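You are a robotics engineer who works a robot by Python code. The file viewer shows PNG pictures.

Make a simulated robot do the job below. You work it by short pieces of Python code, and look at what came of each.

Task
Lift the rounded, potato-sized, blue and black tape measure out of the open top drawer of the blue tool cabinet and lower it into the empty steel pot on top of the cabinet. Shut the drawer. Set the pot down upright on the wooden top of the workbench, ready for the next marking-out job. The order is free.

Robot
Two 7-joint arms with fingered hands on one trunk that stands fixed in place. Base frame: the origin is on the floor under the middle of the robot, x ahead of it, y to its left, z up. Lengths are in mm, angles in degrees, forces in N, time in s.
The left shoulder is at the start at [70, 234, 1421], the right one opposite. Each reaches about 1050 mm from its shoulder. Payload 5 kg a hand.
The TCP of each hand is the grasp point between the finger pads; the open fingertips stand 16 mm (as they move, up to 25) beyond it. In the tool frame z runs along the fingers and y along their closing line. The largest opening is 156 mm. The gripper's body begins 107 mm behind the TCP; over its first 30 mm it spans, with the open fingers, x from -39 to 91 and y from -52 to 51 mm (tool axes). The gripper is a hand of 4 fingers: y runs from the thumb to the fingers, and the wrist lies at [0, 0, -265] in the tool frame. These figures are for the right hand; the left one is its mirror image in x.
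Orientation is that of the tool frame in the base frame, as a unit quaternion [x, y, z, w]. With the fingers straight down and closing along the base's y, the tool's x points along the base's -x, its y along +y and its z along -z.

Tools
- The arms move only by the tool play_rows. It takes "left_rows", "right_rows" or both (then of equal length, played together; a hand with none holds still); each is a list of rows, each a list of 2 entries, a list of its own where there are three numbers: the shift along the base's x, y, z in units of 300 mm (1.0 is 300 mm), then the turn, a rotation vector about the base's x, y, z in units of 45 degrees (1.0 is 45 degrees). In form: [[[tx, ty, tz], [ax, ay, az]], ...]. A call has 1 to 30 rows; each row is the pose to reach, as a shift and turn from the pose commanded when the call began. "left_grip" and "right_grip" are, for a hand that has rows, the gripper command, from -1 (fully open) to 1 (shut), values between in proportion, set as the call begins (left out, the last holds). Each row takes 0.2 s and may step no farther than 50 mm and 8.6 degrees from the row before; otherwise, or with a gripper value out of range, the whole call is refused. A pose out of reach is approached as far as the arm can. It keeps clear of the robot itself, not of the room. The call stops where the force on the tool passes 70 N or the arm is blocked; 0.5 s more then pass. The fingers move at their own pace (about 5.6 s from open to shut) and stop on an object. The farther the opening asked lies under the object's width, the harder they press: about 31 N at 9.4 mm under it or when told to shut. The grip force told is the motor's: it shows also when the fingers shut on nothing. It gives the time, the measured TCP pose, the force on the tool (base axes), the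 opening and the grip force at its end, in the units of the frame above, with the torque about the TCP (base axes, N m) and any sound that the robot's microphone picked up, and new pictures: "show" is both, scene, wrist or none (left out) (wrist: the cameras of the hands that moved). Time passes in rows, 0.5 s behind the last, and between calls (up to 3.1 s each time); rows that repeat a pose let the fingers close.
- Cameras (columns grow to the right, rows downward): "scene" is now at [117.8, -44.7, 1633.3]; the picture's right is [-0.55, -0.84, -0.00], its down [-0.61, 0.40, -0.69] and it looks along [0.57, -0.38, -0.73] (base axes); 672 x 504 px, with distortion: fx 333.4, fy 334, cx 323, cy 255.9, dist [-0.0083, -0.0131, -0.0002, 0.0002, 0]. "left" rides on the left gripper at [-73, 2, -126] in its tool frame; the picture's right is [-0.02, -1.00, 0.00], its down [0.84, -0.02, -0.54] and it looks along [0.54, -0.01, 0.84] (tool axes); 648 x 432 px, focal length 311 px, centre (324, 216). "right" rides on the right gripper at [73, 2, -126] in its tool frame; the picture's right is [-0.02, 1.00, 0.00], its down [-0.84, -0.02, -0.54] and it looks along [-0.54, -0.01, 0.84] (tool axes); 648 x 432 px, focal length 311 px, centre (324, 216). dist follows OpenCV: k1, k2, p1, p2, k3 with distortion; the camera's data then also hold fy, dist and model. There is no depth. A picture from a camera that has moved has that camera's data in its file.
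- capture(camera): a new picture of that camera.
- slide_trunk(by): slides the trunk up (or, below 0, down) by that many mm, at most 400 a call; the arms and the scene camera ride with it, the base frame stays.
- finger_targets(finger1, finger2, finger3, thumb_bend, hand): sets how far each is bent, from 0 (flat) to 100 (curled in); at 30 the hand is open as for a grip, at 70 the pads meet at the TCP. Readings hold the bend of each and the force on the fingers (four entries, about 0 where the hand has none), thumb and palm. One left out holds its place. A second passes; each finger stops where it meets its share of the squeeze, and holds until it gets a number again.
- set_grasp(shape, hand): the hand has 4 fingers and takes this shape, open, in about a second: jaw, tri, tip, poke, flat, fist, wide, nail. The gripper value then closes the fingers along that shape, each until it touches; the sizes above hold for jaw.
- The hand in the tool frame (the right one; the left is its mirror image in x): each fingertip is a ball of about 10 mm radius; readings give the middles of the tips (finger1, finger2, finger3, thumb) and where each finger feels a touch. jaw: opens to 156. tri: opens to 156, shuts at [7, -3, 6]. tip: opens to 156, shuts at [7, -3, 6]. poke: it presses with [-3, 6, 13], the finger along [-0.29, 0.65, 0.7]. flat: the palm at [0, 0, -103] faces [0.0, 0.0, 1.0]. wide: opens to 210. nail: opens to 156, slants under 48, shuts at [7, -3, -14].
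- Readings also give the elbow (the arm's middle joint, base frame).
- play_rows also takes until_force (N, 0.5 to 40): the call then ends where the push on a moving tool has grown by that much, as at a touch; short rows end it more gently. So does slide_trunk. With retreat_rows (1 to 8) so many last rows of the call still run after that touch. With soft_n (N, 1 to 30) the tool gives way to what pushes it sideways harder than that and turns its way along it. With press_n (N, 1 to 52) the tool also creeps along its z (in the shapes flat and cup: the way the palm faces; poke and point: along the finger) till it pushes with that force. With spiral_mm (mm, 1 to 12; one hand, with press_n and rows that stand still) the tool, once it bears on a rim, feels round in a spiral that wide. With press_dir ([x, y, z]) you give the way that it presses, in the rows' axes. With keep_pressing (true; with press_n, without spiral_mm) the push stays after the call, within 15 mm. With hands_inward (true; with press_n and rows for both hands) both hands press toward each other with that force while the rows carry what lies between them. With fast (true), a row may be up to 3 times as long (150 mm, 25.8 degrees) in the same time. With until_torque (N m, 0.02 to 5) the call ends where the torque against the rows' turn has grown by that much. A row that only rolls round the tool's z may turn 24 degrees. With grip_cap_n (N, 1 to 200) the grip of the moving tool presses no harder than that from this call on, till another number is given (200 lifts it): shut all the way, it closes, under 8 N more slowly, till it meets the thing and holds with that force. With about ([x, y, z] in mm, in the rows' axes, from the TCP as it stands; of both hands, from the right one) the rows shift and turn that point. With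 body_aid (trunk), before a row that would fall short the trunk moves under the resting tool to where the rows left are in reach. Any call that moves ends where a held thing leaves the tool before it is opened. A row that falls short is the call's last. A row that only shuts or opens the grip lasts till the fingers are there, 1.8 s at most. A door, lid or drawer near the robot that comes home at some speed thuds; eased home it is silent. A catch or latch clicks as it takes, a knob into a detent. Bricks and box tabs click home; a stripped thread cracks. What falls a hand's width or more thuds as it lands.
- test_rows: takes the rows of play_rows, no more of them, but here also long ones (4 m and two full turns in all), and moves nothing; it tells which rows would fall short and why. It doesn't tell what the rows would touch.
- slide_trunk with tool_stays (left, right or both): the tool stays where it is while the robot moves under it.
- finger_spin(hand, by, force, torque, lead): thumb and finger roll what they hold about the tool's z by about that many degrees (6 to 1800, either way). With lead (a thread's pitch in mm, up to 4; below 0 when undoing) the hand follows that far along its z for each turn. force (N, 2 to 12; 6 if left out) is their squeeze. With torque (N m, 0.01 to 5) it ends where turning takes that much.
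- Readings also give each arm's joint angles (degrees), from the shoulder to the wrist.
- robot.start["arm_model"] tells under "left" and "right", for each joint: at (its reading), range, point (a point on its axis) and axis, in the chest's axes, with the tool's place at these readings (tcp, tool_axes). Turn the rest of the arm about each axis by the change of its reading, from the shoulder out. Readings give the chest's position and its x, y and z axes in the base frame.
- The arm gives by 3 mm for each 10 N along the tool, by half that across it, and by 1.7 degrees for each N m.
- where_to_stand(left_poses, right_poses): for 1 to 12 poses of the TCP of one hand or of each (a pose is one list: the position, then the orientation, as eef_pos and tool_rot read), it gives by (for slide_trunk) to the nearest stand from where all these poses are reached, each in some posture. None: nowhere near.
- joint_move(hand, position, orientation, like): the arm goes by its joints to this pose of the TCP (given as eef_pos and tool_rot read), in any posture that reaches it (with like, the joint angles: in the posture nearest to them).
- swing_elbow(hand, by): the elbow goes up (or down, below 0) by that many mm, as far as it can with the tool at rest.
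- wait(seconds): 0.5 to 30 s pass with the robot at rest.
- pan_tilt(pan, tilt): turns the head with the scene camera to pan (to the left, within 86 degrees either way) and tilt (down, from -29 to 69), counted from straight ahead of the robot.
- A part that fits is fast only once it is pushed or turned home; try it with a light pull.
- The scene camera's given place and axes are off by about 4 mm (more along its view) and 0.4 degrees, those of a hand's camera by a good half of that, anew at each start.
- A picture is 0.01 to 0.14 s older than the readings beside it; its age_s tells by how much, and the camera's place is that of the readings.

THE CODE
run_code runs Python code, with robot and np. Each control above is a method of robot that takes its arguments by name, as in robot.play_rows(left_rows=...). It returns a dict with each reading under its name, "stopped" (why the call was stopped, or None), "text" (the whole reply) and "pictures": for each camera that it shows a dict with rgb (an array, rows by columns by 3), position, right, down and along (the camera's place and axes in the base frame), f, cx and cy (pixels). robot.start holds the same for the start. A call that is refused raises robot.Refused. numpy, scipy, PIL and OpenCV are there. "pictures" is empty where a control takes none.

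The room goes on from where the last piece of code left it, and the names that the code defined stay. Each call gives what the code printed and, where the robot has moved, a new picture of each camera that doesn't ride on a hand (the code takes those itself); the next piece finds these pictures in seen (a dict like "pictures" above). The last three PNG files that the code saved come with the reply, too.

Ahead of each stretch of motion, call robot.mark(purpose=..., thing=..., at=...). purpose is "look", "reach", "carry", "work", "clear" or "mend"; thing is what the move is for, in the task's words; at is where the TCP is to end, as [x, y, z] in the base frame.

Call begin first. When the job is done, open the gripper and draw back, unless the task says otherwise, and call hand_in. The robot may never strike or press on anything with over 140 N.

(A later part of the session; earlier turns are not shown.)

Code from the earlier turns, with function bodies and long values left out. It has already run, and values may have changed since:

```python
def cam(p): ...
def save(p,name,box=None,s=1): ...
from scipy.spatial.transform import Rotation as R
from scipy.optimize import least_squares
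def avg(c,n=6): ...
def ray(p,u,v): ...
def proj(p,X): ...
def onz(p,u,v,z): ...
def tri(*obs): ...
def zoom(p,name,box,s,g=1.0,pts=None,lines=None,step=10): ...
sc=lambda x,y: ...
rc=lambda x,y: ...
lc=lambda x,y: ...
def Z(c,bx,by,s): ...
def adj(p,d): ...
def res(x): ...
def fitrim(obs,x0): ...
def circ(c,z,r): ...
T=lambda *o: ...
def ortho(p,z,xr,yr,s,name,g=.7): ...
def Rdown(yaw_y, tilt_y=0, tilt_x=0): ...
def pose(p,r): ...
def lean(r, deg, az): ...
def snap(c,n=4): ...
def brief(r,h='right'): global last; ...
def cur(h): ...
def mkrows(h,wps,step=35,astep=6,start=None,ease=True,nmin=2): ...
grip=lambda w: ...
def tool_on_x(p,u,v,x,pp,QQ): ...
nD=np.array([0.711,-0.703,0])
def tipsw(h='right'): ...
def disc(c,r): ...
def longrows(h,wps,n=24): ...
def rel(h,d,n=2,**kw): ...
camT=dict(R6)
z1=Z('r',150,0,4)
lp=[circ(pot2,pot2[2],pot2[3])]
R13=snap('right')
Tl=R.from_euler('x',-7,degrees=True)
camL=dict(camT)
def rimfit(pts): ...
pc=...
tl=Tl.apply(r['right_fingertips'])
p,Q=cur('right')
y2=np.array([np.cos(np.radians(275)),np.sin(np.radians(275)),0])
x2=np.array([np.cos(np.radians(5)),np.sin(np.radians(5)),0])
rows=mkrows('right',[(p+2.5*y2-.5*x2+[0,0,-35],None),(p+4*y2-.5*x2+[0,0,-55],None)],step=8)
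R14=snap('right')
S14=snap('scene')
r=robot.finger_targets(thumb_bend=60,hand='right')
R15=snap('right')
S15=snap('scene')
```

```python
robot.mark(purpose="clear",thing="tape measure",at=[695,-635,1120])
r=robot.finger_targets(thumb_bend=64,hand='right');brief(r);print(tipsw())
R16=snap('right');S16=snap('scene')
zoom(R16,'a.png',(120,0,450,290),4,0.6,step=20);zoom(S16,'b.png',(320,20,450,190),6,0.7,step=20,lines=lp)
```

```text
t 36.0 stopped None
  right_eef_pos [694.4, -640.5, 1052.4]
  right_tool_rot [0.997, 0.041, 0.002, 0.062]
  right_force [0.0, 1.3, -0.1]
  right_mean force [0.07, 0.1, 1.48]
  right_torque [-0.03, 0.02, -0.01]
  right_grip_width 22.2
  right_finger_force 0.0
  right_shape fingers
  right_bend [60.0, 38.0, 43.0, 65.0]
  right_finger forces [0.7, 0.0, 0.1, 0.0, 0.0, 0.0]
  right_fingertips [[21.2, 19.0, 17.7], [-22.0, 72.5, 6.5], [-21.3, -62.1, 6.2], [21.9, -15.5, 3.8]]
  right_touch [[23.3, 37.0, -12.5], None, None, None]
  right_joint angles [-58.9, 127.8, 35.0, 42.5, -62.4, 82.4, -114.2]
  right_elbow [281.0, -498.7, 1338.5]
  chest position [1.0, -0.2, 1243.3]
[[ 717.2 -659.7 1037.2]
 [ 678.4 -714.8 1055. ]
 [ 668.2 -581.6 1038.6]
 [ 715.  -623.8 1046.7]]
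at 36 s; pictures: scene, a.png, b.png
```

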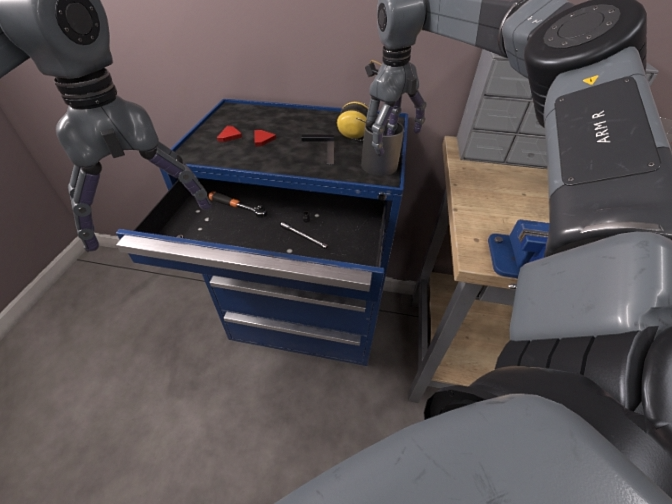

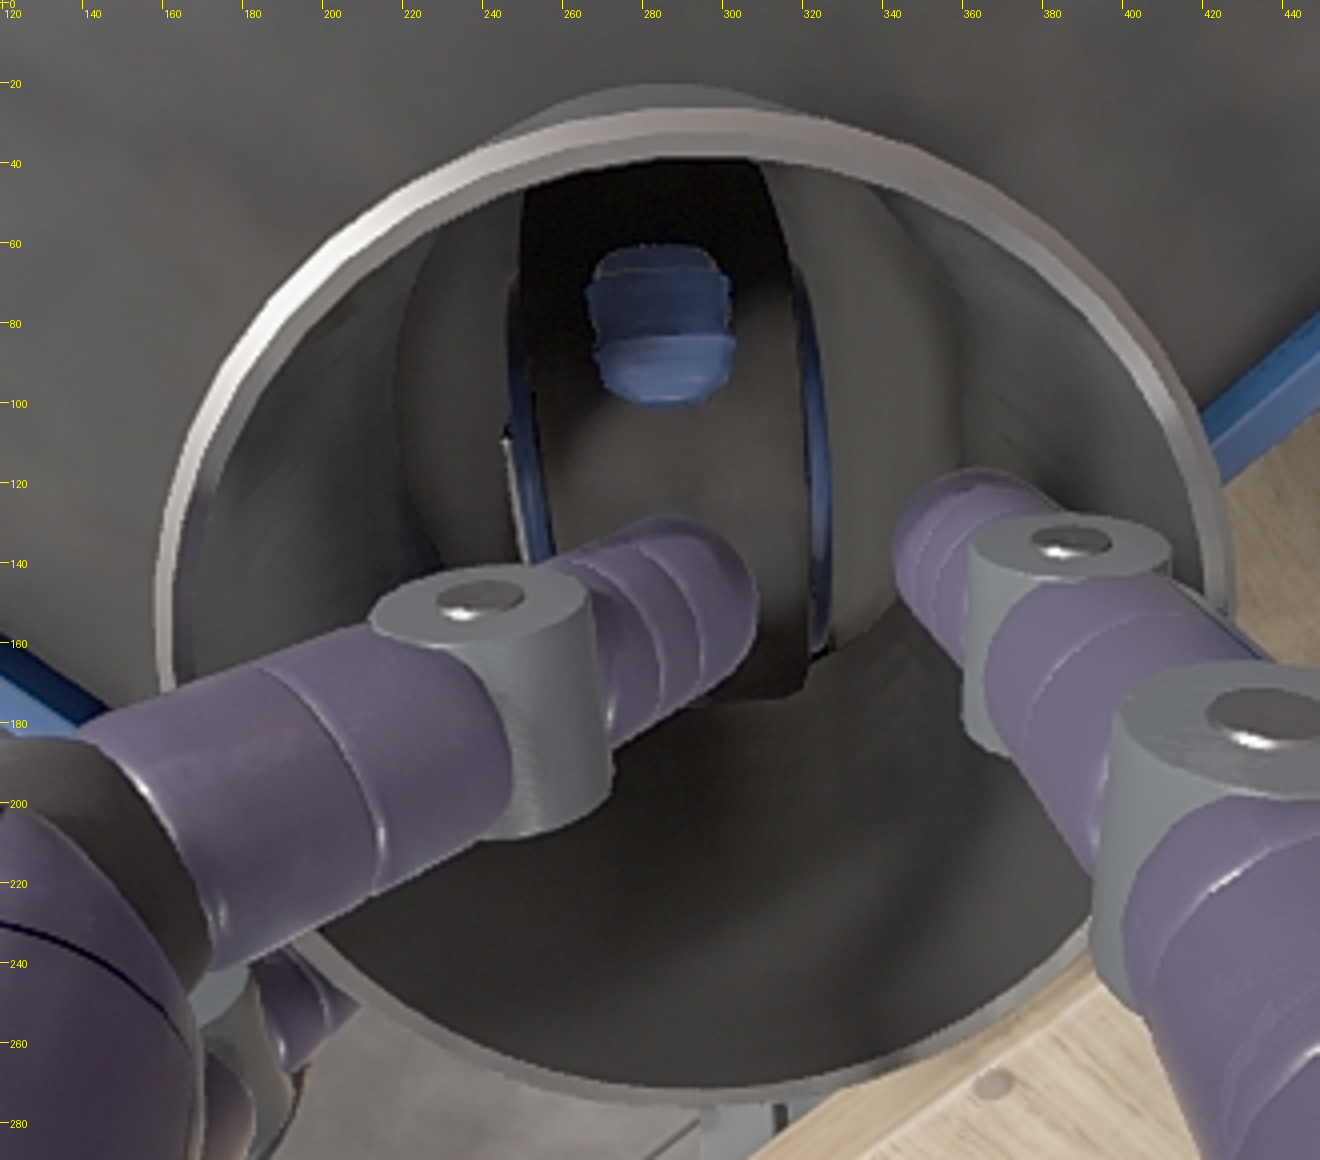

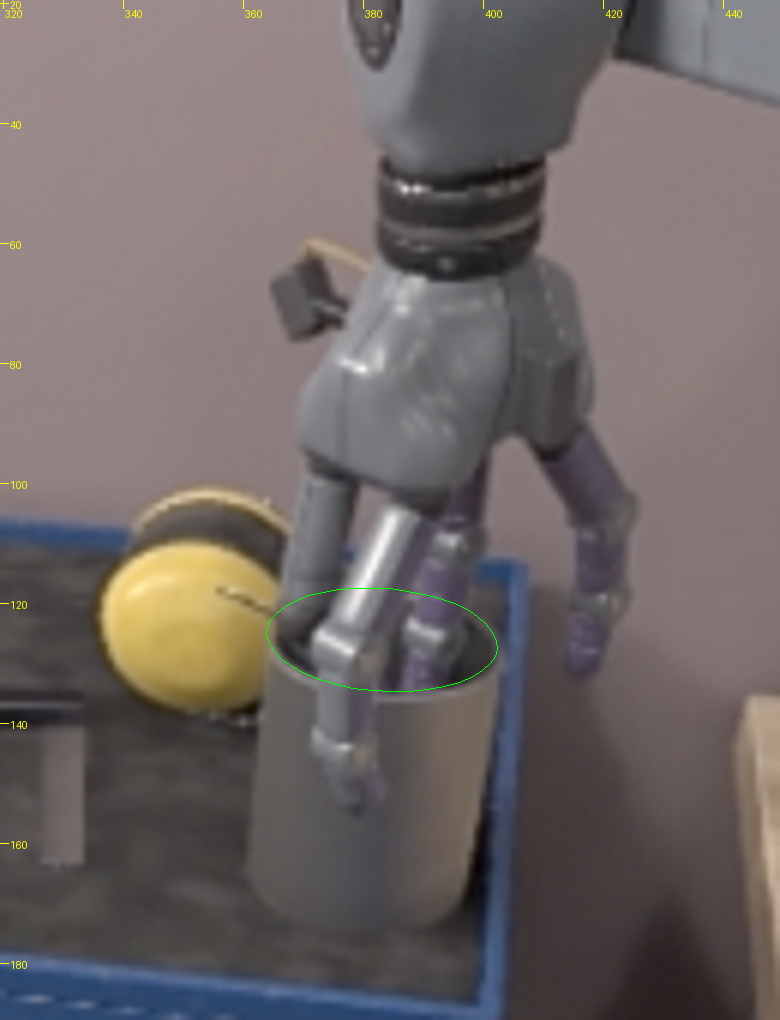

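```python
z1=Z('r',120,0,4)
pc=rimfit([(170,670),(166,560),(200,420),(280,295),(400,200),(550,138),(700,122),(850,138),(1000,210),(1120,330),(1195,470),(1222,590),(1060,955),(930,1048),(760,1094),(560,1080),(400,1010)])
p,Q=cur('right');Lv=Q*Tl.inv();pw=p+Lv.apply(pc);print('pot',pw)
Qj=lean(Rdown(236),6,-34)
pj=np.array([pw[0],pw[1],1034])-Qj.apply([0,0,6])
wps=[(p-2*y2+[0,0,20],Q),(p-4*y2+[0,0,52],Q),(pj+[0,0,78],Qj)]
rows=mkrows('right',wps,step=14,astep=6)
t1=robot.test_rows(right_rows=rows)['text']
pb=np.array([470,-850,1034-63])-Qj.apply([0,0,6])
t2=robot.test_rows(right_rows=longrows('right',wps+[(pj,Qj),(pj+[0,0,45],Qj),(pb+[0,0,100],Qj),(pb-[0,0,10],Qj)]))['text'];print(len(rows),t1,t2)
if t1.startswith('every') and t2.startswith('every'):
    robot.mark(purpose="clear",thing="tape measure",at=[float(v) for v in pj+[0,0,78]])
    r=robot.play_rows(right_rows=rows);brief(r);print(tipsw())
    R17=snap('right');S17=snap('scene')
    lp=[circ(pw,1069.5,49)]
    zoom(R17,'a.png',(150,0,480,290),4,0.6,step=20,lines=lp);zoom(S17,'b.png',(320,20,450,190),6,0.7,step=20,lines=lp)
```

```text
[ 19.6  -9.9 -16.5] [-0.1  0.1  0.3  0.3  0.  -0.1 -0.2  0.2 -0.  -0.4 -0.3  0.3 -0.2  0.6
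  0.2 -0.2 -0.6]
pot [ 713.1 -629.  1068.9]
12 every row is in reach
right fingertips at the last pose, as now bent (base frame): [[722.0, -658.0, 1102.0], [655.0, -677.0, 1109.0], [730.0, -566.0, 1109.0], [740.0, -629.0, 1116.0]] every row is in reach
right fingertips at the last pose, as now bent (base frame): [[479.0, -879.0, 951.0], [412.0, -898.0, 958.0], [487.0, -787.0, 958.0], [496.0, -850.0, 965.0]]
t 38.8 stopped None
  right_eef_pos [712.0, -628.7, 1119.2]
  right_tool_rot [0.955, -0.29, 0.051, 0.014]
  right_force [0.0, 0.3, -0.4]
  right_torque [0.05, -0.02, -0.01]
  right_grip_width 22.5
  right_finger_force 0.0
  right_shape fingers
  right_bend [60.0, 38.0, 43.0, 65.0]
  right_finger forces [0.0, 0.0, 0.1, 0.0, 0.0, 0.1]
  right_fingertips [[21.5, 19.8, 19.0], [-22.0, 72.5, 6.5], [-21.3, -62.1, 6.2], [21.9, -15.5, 3.8]]
  right_joint angles [-54.9, 130.0, 33.3, 38.7, -55.9, 84.7, -78.3]
  right_elbow [281.7, -489.7, 1359.0]
  right joints allow a turn about the tool's z of [250.0, -90.0]
  chest position [0.7, -0.5, 1243.3]
[[ 720.5 -658.1 1102.5]
 [ 654.1 -677.2 1110.2]
 [ 729.5 -565.7 1111. ]
 [ 739.1 -628.1 1117.8]]
at 39 s; pictures: scene, a.png, b.png
```

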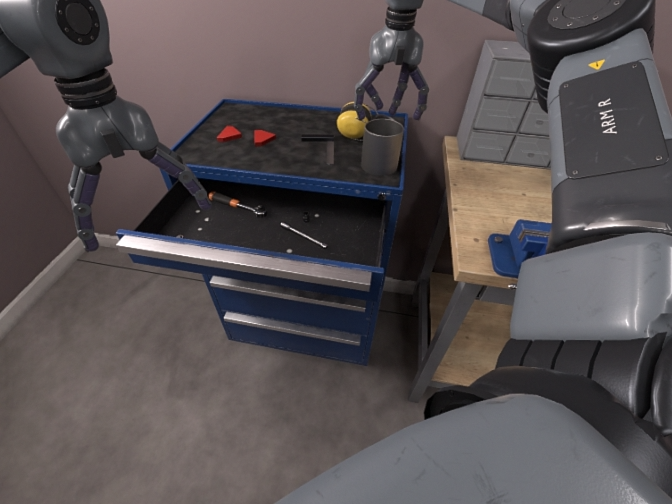

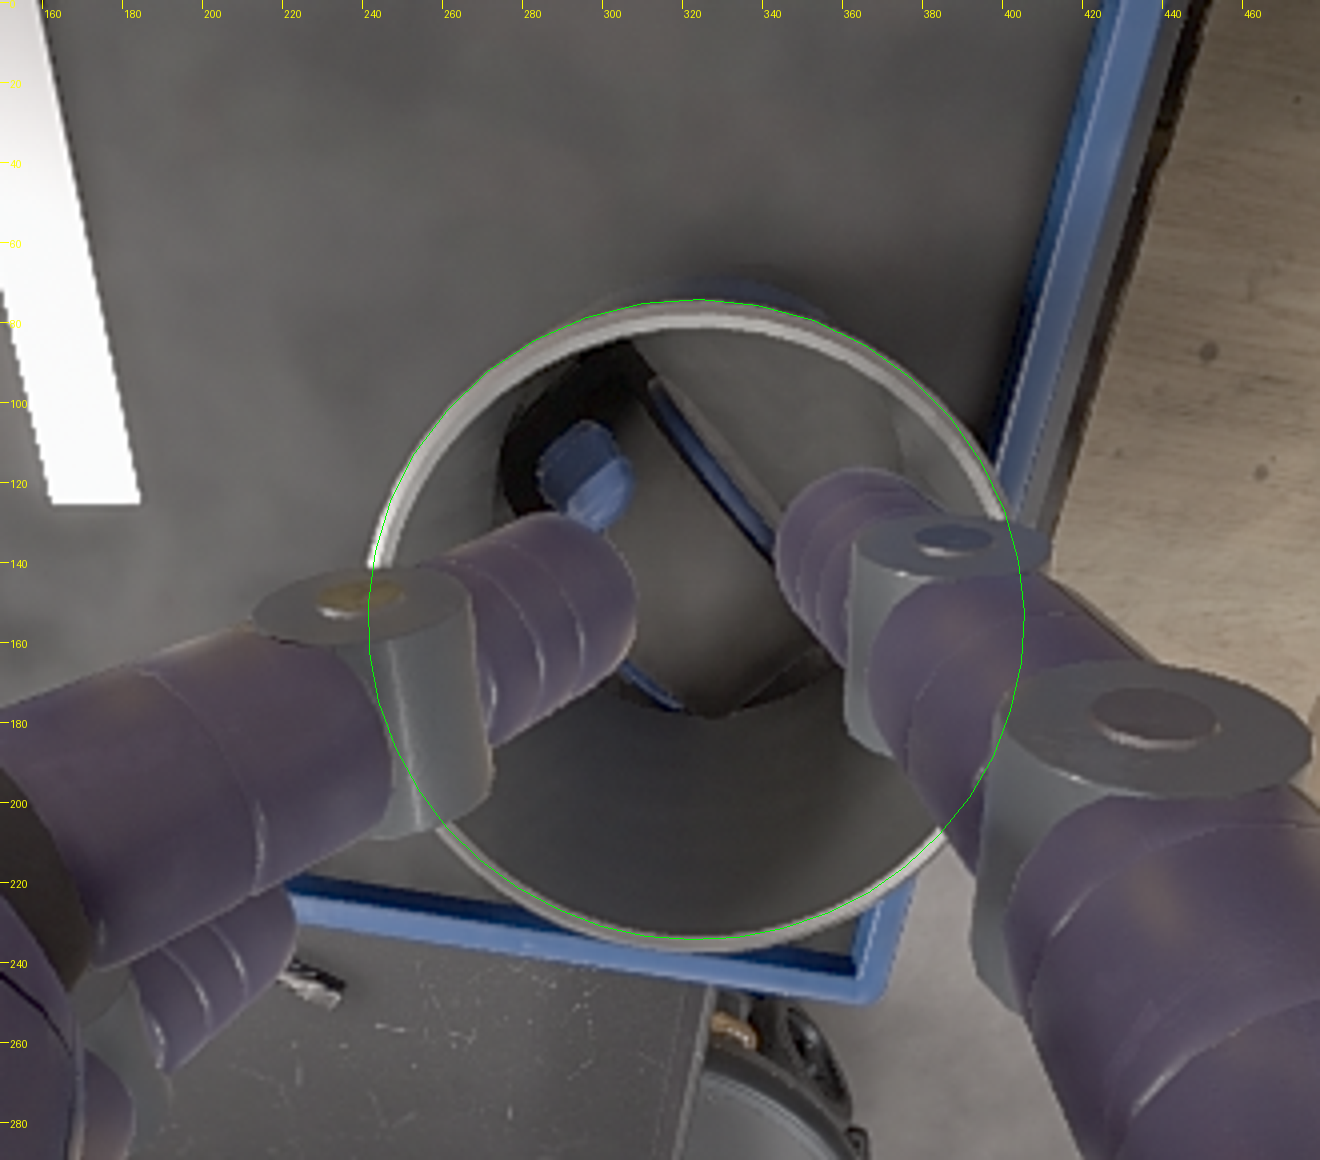

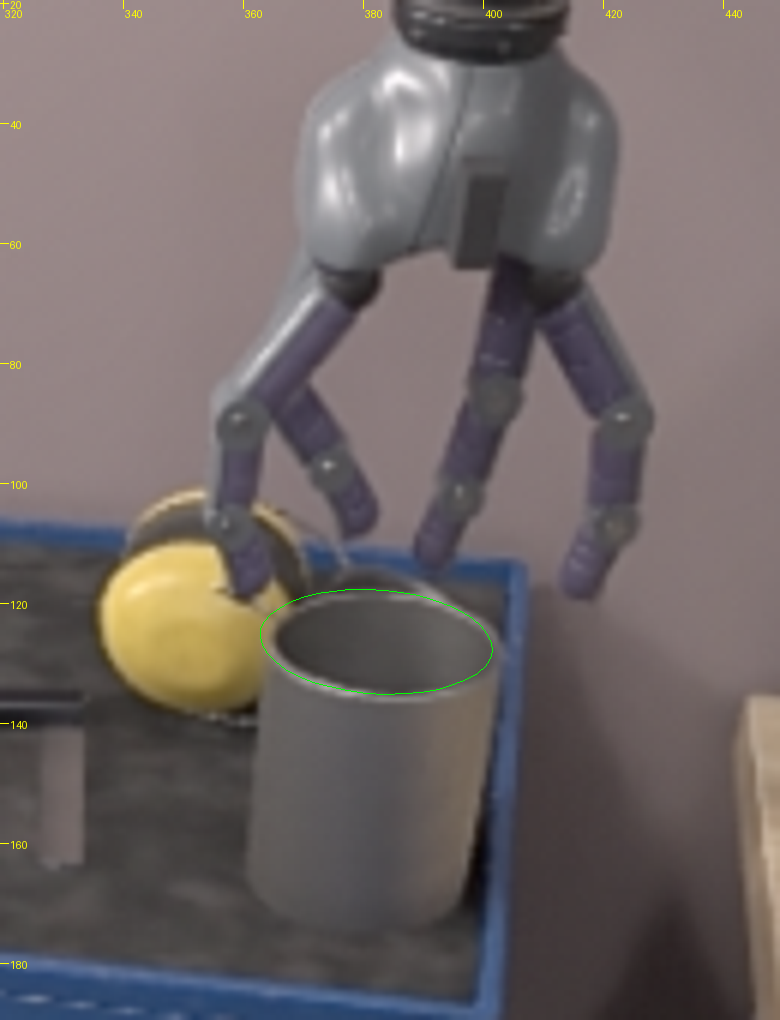

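```python
pj=np.array([712,-629,1034])-Qj.apply([0,0,6])
robot.mark(purpose="reach",thing="steel pot",at=[float(v) for v in pj])
r=robot.set_grasp(shape='jaw',hand='right');brief(r)
ft=np.array(r['right_fingertips'])
if np.abs(ft[:,1]).min()>75:
    r=robot.play_rows(right_rows=mkrows('right',[(pj,Qj)],step=14),right_grip=grip(118));brief(r);print(tipsw())
R18=snap('right');S18=snap('scene')
zoom(R18,'a.png',(0,0,648,432),2,0.6,step=50,lines=lp);zoom(S18,'b.png',(320,20,450,190),6,0.7,step=20,lines=lp)
```

```text
t 39.7 stopped None
  right_eef_pos [712.2, -628.6, 1119.4]
  right_tool_rot [0.956, -0.29, 0.052, 0.015]
  right_force [0.0, -0.7, 0.0]
  right_torque [-0.02, 0.08, -0.02]
  right_grip_width 146.2
  right_finger_force 0.1
  right_shape jaw
  right_bend [31.0, 30.0, 30.0, 33.0]
  right_finger forces [0.0, 0.0, 0.1, 0.0, 0.0, 0.1]
  right_fingertips [[21.7, 85.7, 7.3], [-21.2, 87.2, 6.4], [-22.4, -87.4, 6.7], [22.2, -86.0, 7.0]]
  right_joint angles [-54.9, 130.0, 33.3, 38.7, -55.9, 84.7, -78.4]
  right_elbow [281.7, -489.7, 1359.0]
  chest position [1.0, -0.3, 1243.3]
t 41.5 stopped None
  right_eef_pos [712.8, -628.8, 1038.6]
  right_tool_rot [0.954, -0.294, 0.05, 0.014]
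  right_force [-0.9, -0.1, -0.7]
  right_torque [-0.01, -0.03, -0.01]
  right_grip_width 114.1
  right_finger_force 0.0
  right_shape jaw
  right_bend [40.0, 40.0, 40.0, 41.0]
  right_finger forces [0.1, 0.0, 0.0, 0.0, 0.0, 0.0]
  right_fingertips [[21.9, 67.9, 6.1], [-22.1, 67.5, 5.7], [-21.9, -68.7, 5.3], [22.0, -68.6, 6.1]]
  right_joint angles [-60.2, 126.9, 34.7, 43.1, -57.1, 77.6, -76.1]
  right_elbow [280.3, -504.3, 1332.6]
  right joints allow a turn about the tool's z of [250.0, -90.0]
  chest position [1.0, -0.3, 1243.8]
[[ 693.1 -697.5 1034.6]
 [ 657.1 -672.5 1030.5]
 [ 733.9 -560.  1031.2]
 [ 770.  -584.8 1035. ]]
at 42 s; pictures: scene, a.png, b.png
```

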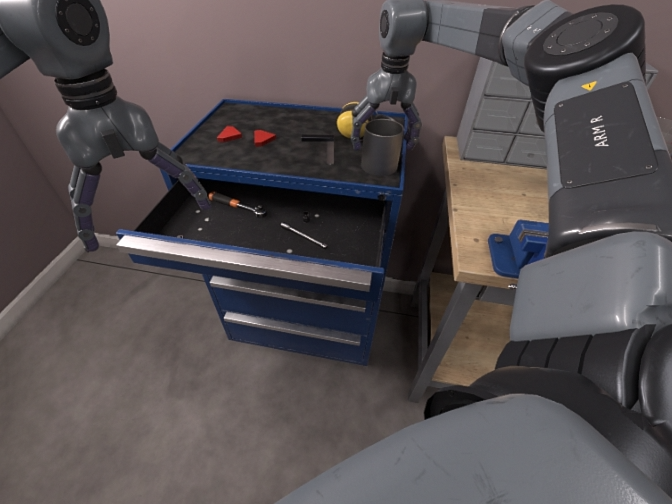

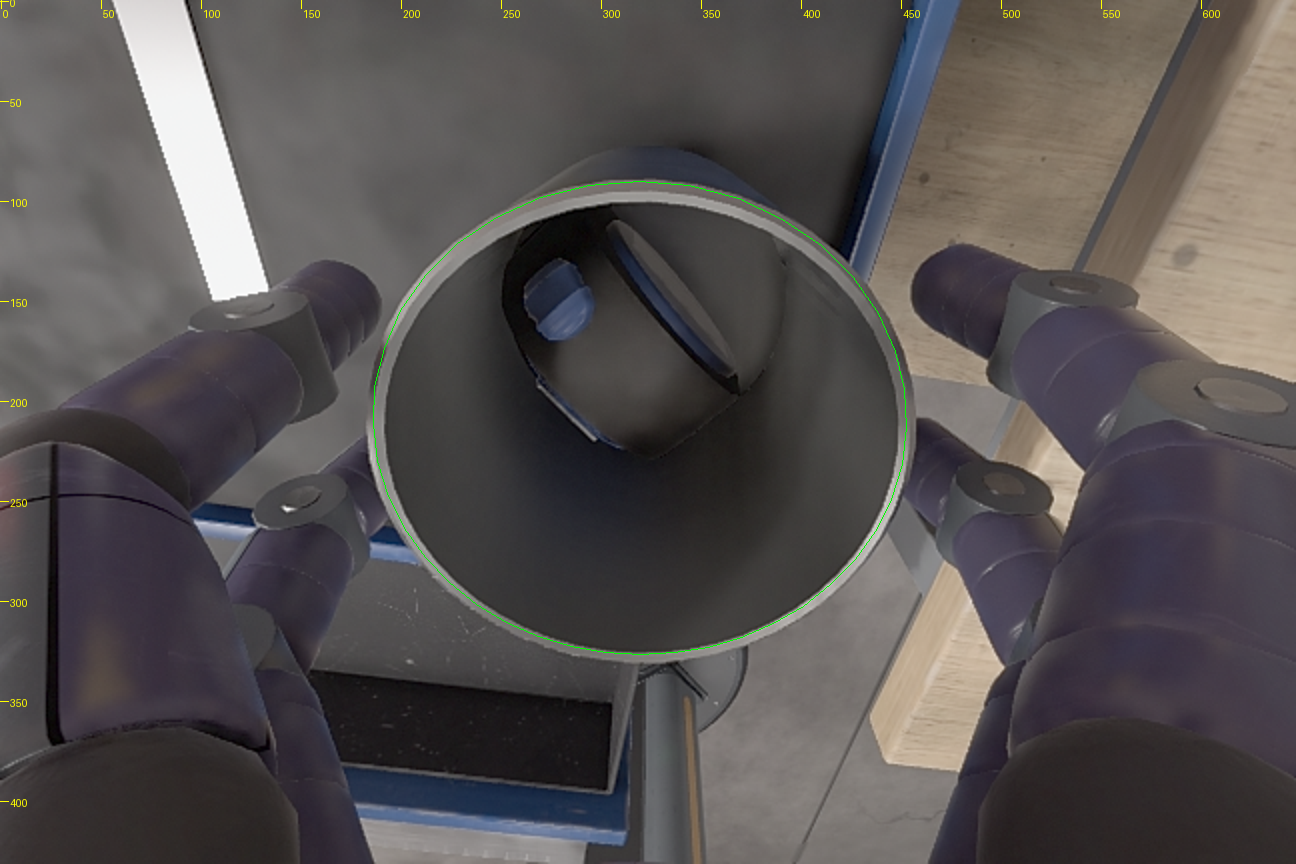

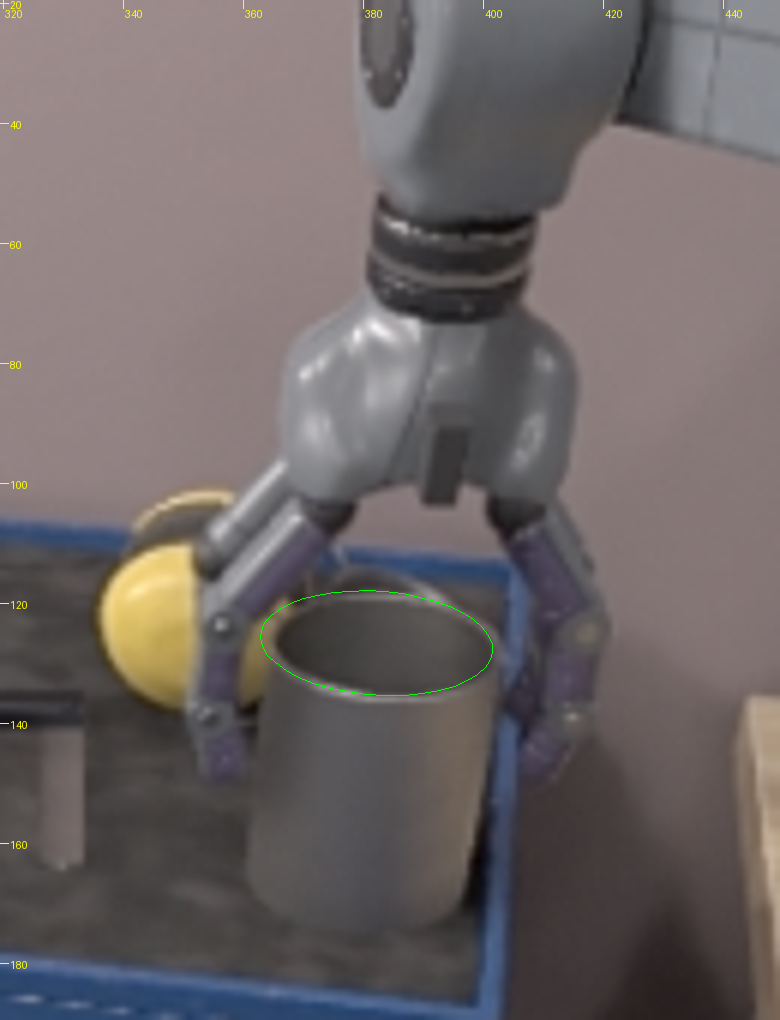

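```python
Z0=[[0,0,0],[0,0,0]]
r=robot.play_rows(right_rows=[Z0],right_grip=1);brief(r);print(tipsw())
R19=snap('right');S19=snap('scene')
zoom(R19,'a.png',(0,0,648,432),2,0.6,step=50,lines=lp);zoom(S19,'b.png',(320,20,450,190),6,0.7,step=20,lines=lp)
```

```text
t 43.6 stopped None
  right_eef_pos [711.9, -629.9, 1037.8]
  right_tool_rot [0.954, -0.294, 0.048, 0.014]
  right_force [0.4, 0.0, -0.6]
  right_mean force [-0.27, -0.07, 0.11]
  right_torque [0.0, 0.08, -0.03]
  right_grip_width 81.7
  right_finger_force 31.0
  right_shape jaw
  right_bend [50.0, 49.0, 48.0, 48.0]
  right_finger forces [28.5, 26.9, 27.9, 0.1, 25.5, 0.1]
  right_fingertips [[22.1, 48.6, 5.6], [-21.7, 51.0, 5.8], [-22.5, -52.4, 6.3], [22.9, -51.4, 6.6]]
  right_touch [[20.0, 42.9, 5.8], [-18.7, 46.3, 5.4], [-20.1, -46.3, 6.1], [19.3, -46.2, 6.2]]
  right_joint angles [-60.3, 127.0, 34.7, 42.9, -57.1, 77.6, -76.2]
  right_elbow [280.3, -504.3, 1332.6]
  right joints allow a turn about the tool's z of [250.0, -90.0]
  chest position [1.1, -0.4, 1243.7]
[[ 703.2 -682.8 1034.4]
 [ 665.8 -660.2 1029.8]
 [ 723.4 -574.3 1029.4]
 [ 760.2 -600.6 1033.6]]
at 44 s; pictures: scene, a.png, b.png
```

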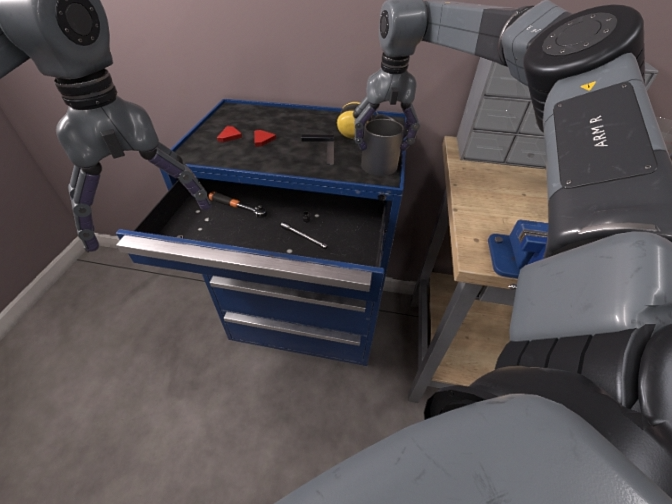

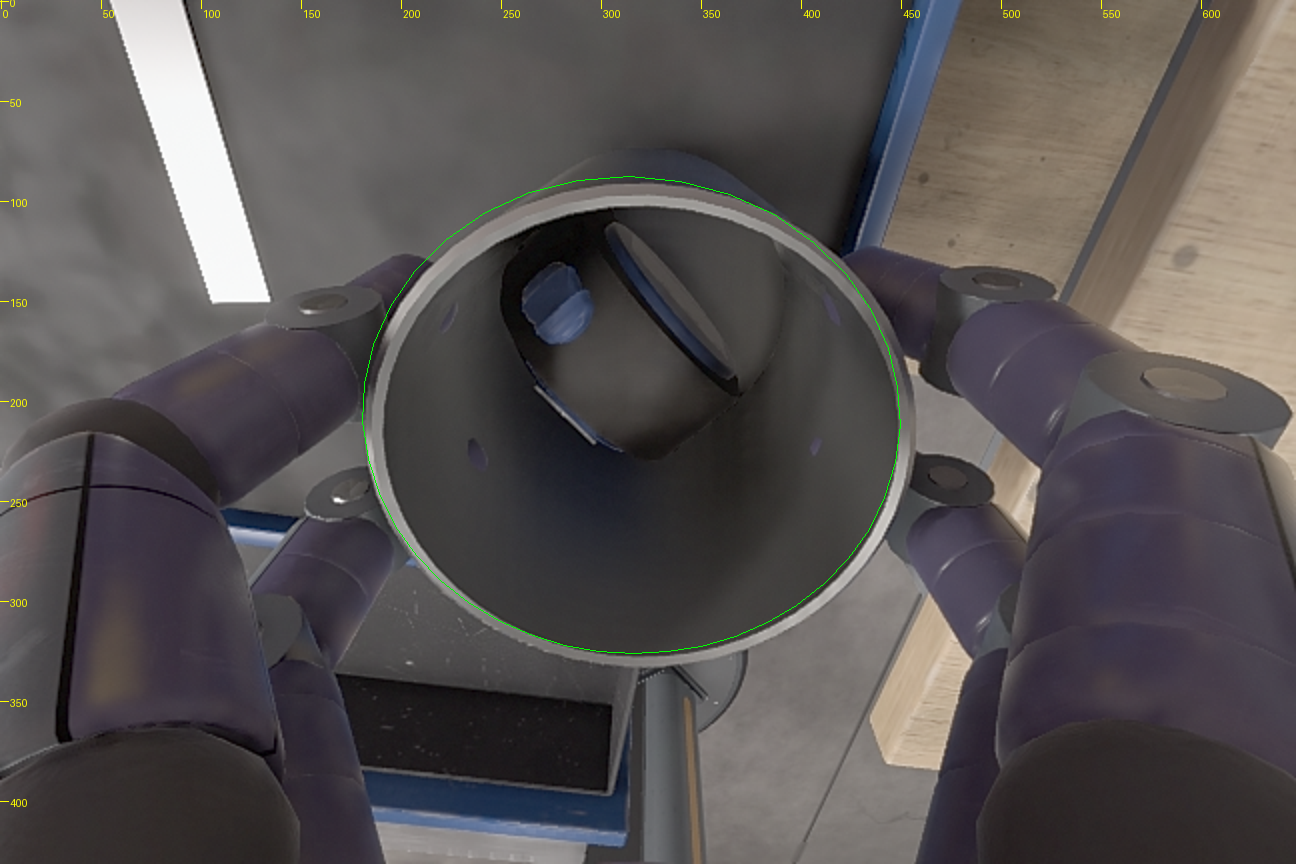

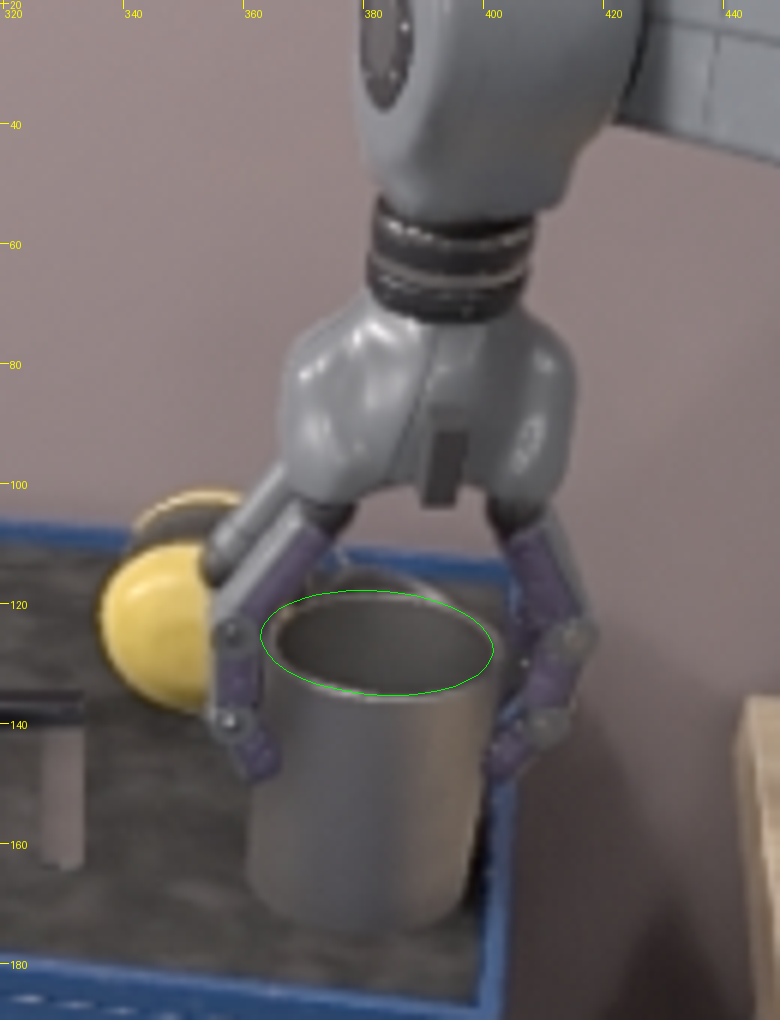

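```python
p,Q=cur('right')
pb=np.array([474,-850,p[2]-63])
robot.mark(purpose="carry",thing="steel pot",at=[float(v) for v in pb])
wps=[(p+[-3,-2,34],None),(p+[-50,-42,55],None),(pb+[45,42,92],None),(pb+[0,0,45],None),(pb+[0,0,18],None)]
rows=mkrows('right',wps,step=19)
t1=robot.test_rows(right_rows=rows)['text'];print(len(rows),t1)
if t1.startswith('every'):
    r=robot.play_rows(right_rows=rows);brief(r);print(tipsw())
R20=snap('right');S20=snap('scene')
lb=[circ([475,-850],899,51)]
zoom(R20,'a.png',(0,0,648,432),2,0.7,step=50,lines=lb);zoom(S20,'b.png',(400,40,620,290),4,0.7,step=20,lines=lb)
```

```text
25 every row is in reach
right fingertips at the last pose, as now bent (base frame): [[465.0, -903.0, 989.0], [428.0, -880.0, 985.0], [486.0, -794.0, 985.0], [522.0, -820.0, 990.0]]
t 49.1 stopped None
  right_eef_pos [473.7, -850.0, 992.8]
  right_tool_rot [0.954, -0.294, 0.05, 0.014]
  right_force [0.7, -0.6, -3.8]
  right_torque [0.0, 0.03, 0.01]
  right_grip_width 81.6
  right_finger_force 31.0
  right_shape jaw
  right_bend [50.0, 49.0, 48.0, 48.0]
  right_finger forces [28.8, 26.9, 28.1, 0.0, 26.5, 0.1]
  right_fingertips [[22.1, 48.6, 5.6], [-21.7, 51.0, 5.8], [-22.5, -52.4, 6.3], [22.9, -51.4, 6.6]]
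  right_touch [[19.4, 43.2, 5.9], [-19.3, 45.8, 6.6], [-20.1, -46.1, 6.6], [19.7, -47.0, 5.3]]
  right_joint angles [-19.2, 92.0, 17.6, 48.6, -86.8, 84.1, -96.5]
  right_elbow [106.6, -584.5, 1254.6]
  right joints allow a turn about the tool's z of [260.0, -70.0]
  chest position [0.2, -1.5, 1245.2]
[[ 465.  -902.9  989.4]
 [ 427.7 -880.3  984.6]
 [ 485.2 -794.4  984.3]
 [ 522.  -820.7  988.7]]
at 49 s; pictures: scene, a.png, b.png
```

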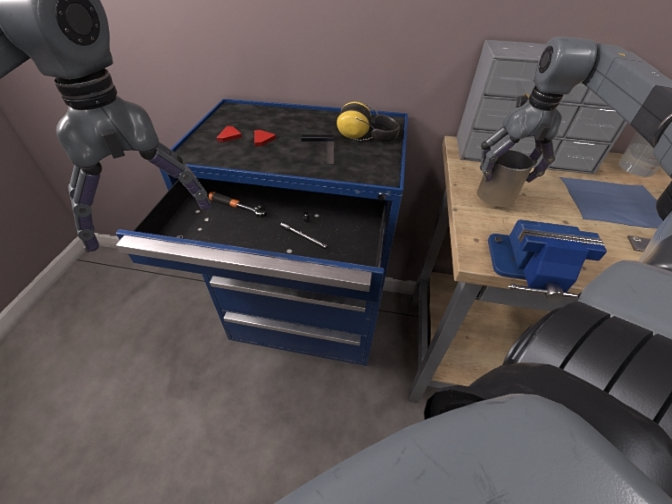

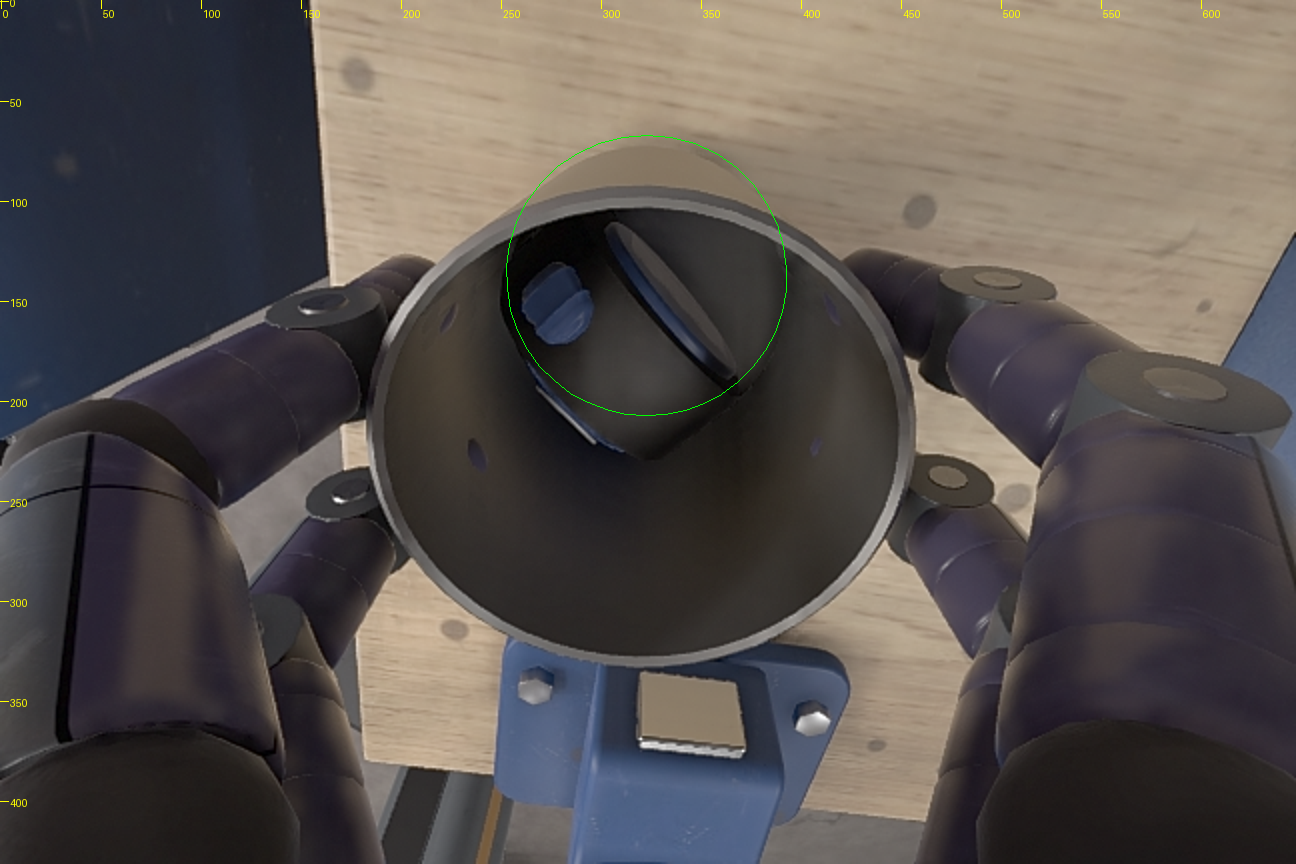

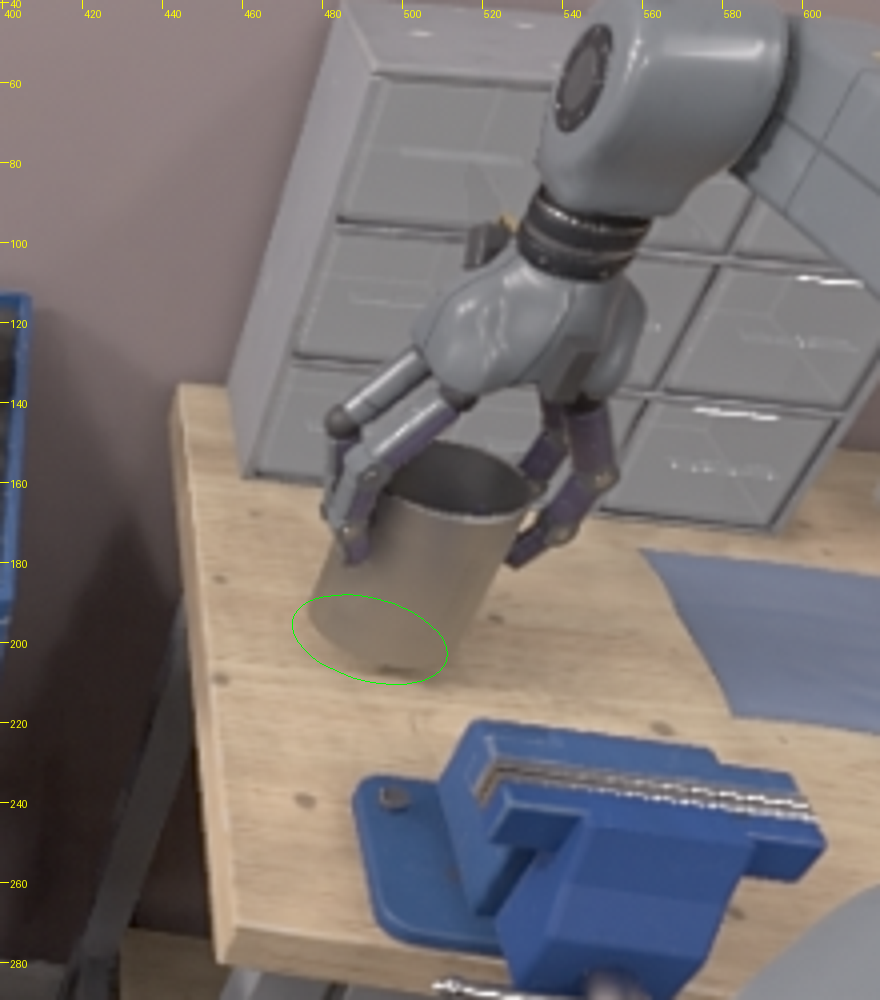

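```python
dz=[4,8,11,13,15,17,19,21,23,25,27]
r=robot.play_rows(right_rows=[[[0,0,-d/300],[0,0,0]] for d in dz],until_force=4);brief(r)
S21=snap('scene');zoom(S21,'b.png',(440,100,580,240),7,0.7,step=20,lines=lb)
```

```text
t 51.2 stopped stopped in row 8 (right hand): the force on the tool changed by as much as was asked; the commanded pose now lies on the row's line, as far along as the tool got
  right_eef_pos [473.3, -851.0, 977.1]
  right_tool_rot [0.954, -0.294, 0.048, 0.014]
  right_force [0.6, 0.5, -3.3]
  right_torque [-0.04, 0.04, -0.01]
  right_grip_width 81.7
  right_finger_force 31.0
  right_shape jaw
  right_bend [50.0, 49.0, 49.0, 48.0]
  right_finger forces [29.0, 27.6, 29.1, 0.0, 30.1, 0.1]
  right_fingertips [[22.1, 48.6, 5.6], [-21.7, 51.0, 5.8], [-22.5, -52.4, 6.3], [22.5, -50.4, 6.4]]
  right_touch [[19.4, 43.6, 6.1], [-19.7, 45.3, 6.3], [-20.0, -45.6, 5.4], [18.8, -45.8, 5.2]]
  right_joint angles [-21.3, 92.6, 16.0, 48.5, -83.9, 81.6, -96.7]
  right_elbow [108.5, -582.1, 1254.3]
  right joints allow a turn about the tool's z of [270.0, -70.0]
  chest position [0.1, -1.2, 1245.1]
  stopped in row 8 (right hand) the force on the tool changed by as much as was asked; the commanded pose now lies on the row's line, as far along as the tool got
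at 51 s; pictures: scene, b.png
```

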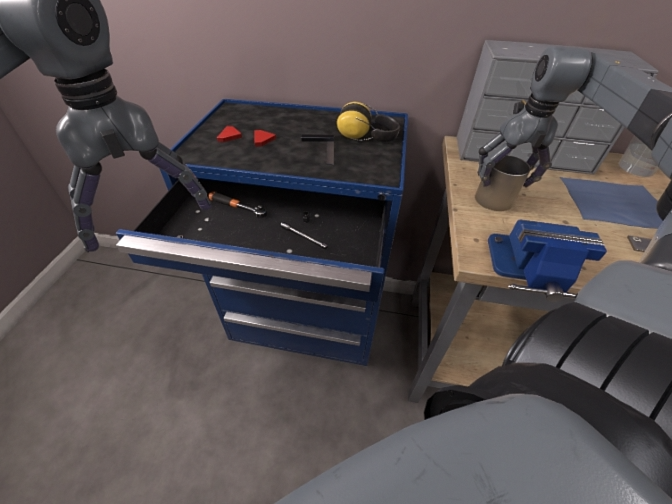

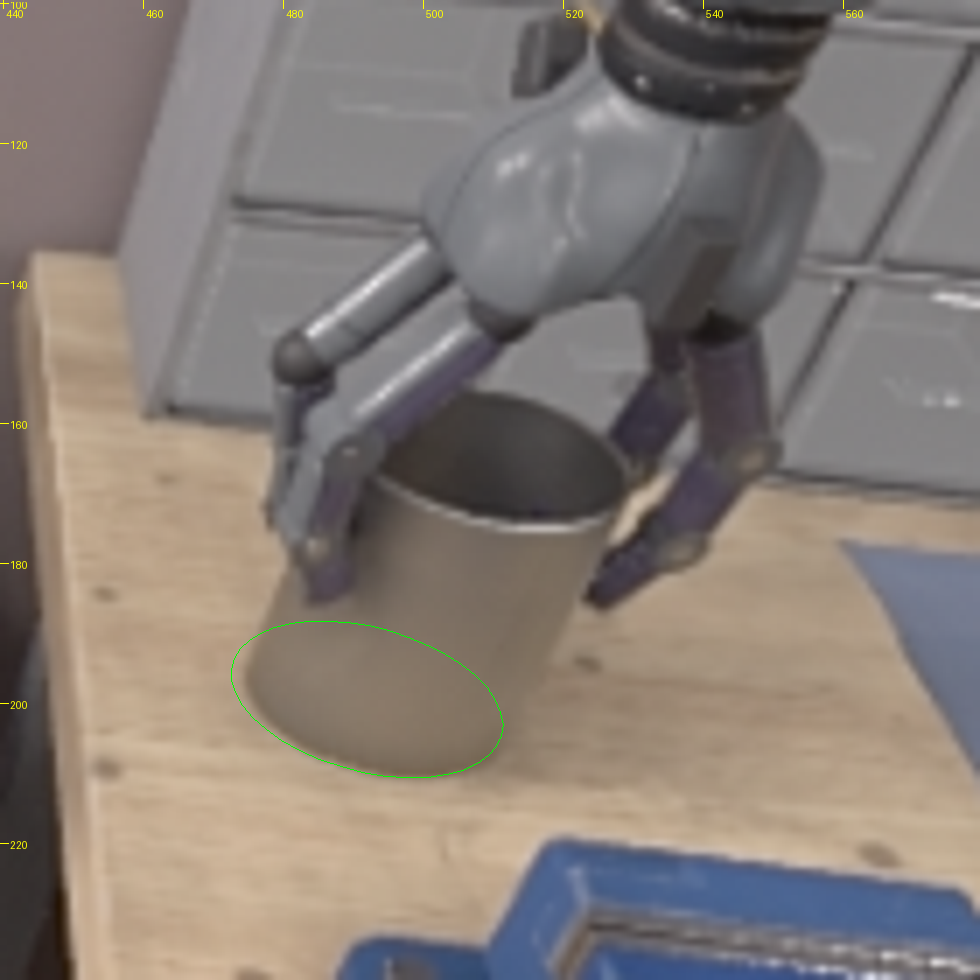

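```python
p,Q=cur('right')
pe=p+[-40,45,165]
robot.mark(purpose="clear",thing="steel pot",at=[float(v) for v in pe])
r=robot.play_rows(right_rows=[[[0,0,-1.2/300],[0,0,0]]]*7,right_grip=grip(128));brief(r)
if r['right_grip_width']>110:
    p,Q=cur('right')
    rows=mkrows('right',[(p+[0,0,65],None),(pe,None)],step=22)
    t1=robot.test_rows(right_rows=rows)['text'];print(t1)
    r=robot.play_rows(right_rows=rows,right_grip=-1);brief(r)
R22=snap('right');S22=snap('scene')
zoom(R22,'a.png',(0,0,648,432),2,0.7,step=50);zoom(S22,'b.png',(100,150,420,380),4,0.7,step=20)
tD=np.array([0.703,0.711,0])
Ql=lean(Rdown(45.3),62,-44.7);tipL=np.array([22,0,6.])
PL=lambda n_,z=919:n_*nD+317*tD+[0,0,z]-Ql.apply(tipL)
pl,Ql0=cur('left');print(pl,PL(515))
wl=[(PL(490,985),lean(Rdown(55),45,-44.7)),(PL(515),Ql)]
rowsL=mkrows('left',wl,step=14,astep=3.8);print(len(rowsL),robot.test_rows(left_rows=rowsL)['text'])
print(robot.test_rows(left_rows=longrows('left',wl+[(PL(800),Ql)]))['text'])
```

```text
t 52.7 stopped None
  right_eef_pos [473.2, -849.8, 975.6]
  right_tool_rot [0.954, -0.294, 0.05, 0.014]
  right_force [0.0, -0.5, 0.7]
  right_mean force [-0.12, -0.15, 0.3]
  right_torque [0.04, -0.02, -0.01]
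  right_grip_width 126.7
  right_finger_force 0.2
  right_shape jaw
  right_bend [37.0, 37.0, 37.0, 38.0]
  right_finger forces [0.0, 0.0, 0.1, 0.1, 0.0, 0.0]
  right_fingertips [[23.1, 72.7, 5.8], [-22.4, 74.3, 5.5], [-22.1, -73.6, 6.3], [22.3, -73.6, 5.9]]
  right_joint angles [-21.2, 92.4, 15.9, 48.5, -84.0, 81.5, -96.7]
  right_elbow [106.9, -585.4, 1254.8]
  right joints allow a turn about the tool's z of [270.0, -70.0]
  chest position [-0.1, -1.0, 1245.2]
every row is in reach
right fingertips at the last pose, as now bent (base frame): [[412.0, -879.0, 1138.0], [375.0, -855.0, 1134.0], [458.0, -732.0, 1134.0], [494.0, -757.0, 1139.0]]
t 55.3 stopped None
  right_eef_pos [433.0, -806.0, 1143.0]
  right_tool_rot [0.954, -0.294, 0.05, 0.014]
  right_force [0.3, 0.1, -0.6]
  right_torque [-0.02, 0.0, 0.02]
  right_grip_width 155.3
  right_finger_force 0.1
  right_shape jaw
  right_bend [30.0, 30.0, 30.0, 30.0]
  right_finger forces [0.0, 0.0, 0.0, 0.2, 0.1, 0.1]
  right_fingertips [[22.3, 87.8, 6.7], [-21.9, 87.9, 5.5], [-21.8, -89.0, 6.5], [21.5, -88.1, 6.1]]
  right_joint angles [2.3, 80.3, 39.6, 62.7, -120.9, 114.4, -94.9]
  right_elbow [96.8, -585.5, 1204.8]
  right joints allow a turn about the tool's z of [260.0, -70.0]
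  chest position [-0.0, -1.0, 1245.2]
[ 615.2  -39.  1119.6] [ 592.6 -140.2  941.2]
24 every row is in reach
left fingertips at the last pose, as now bent (base frame): [[666.0, -88.0, 958.0], [651.0, -73.0, 920.0], [528.0, -198.0, 920.0], [542.0, -213.0, 959.0]]
every row is in reach
left fingertips at the last pose, as now bent (base frame): [[869.0, -288.0, 958.0], [854.0, -274.0, 920.0], [730.0, -399.0, 920.0], [745.0, -413.0, 959.0]]
at 55 s; pictures: scene, a.png, b.png
```

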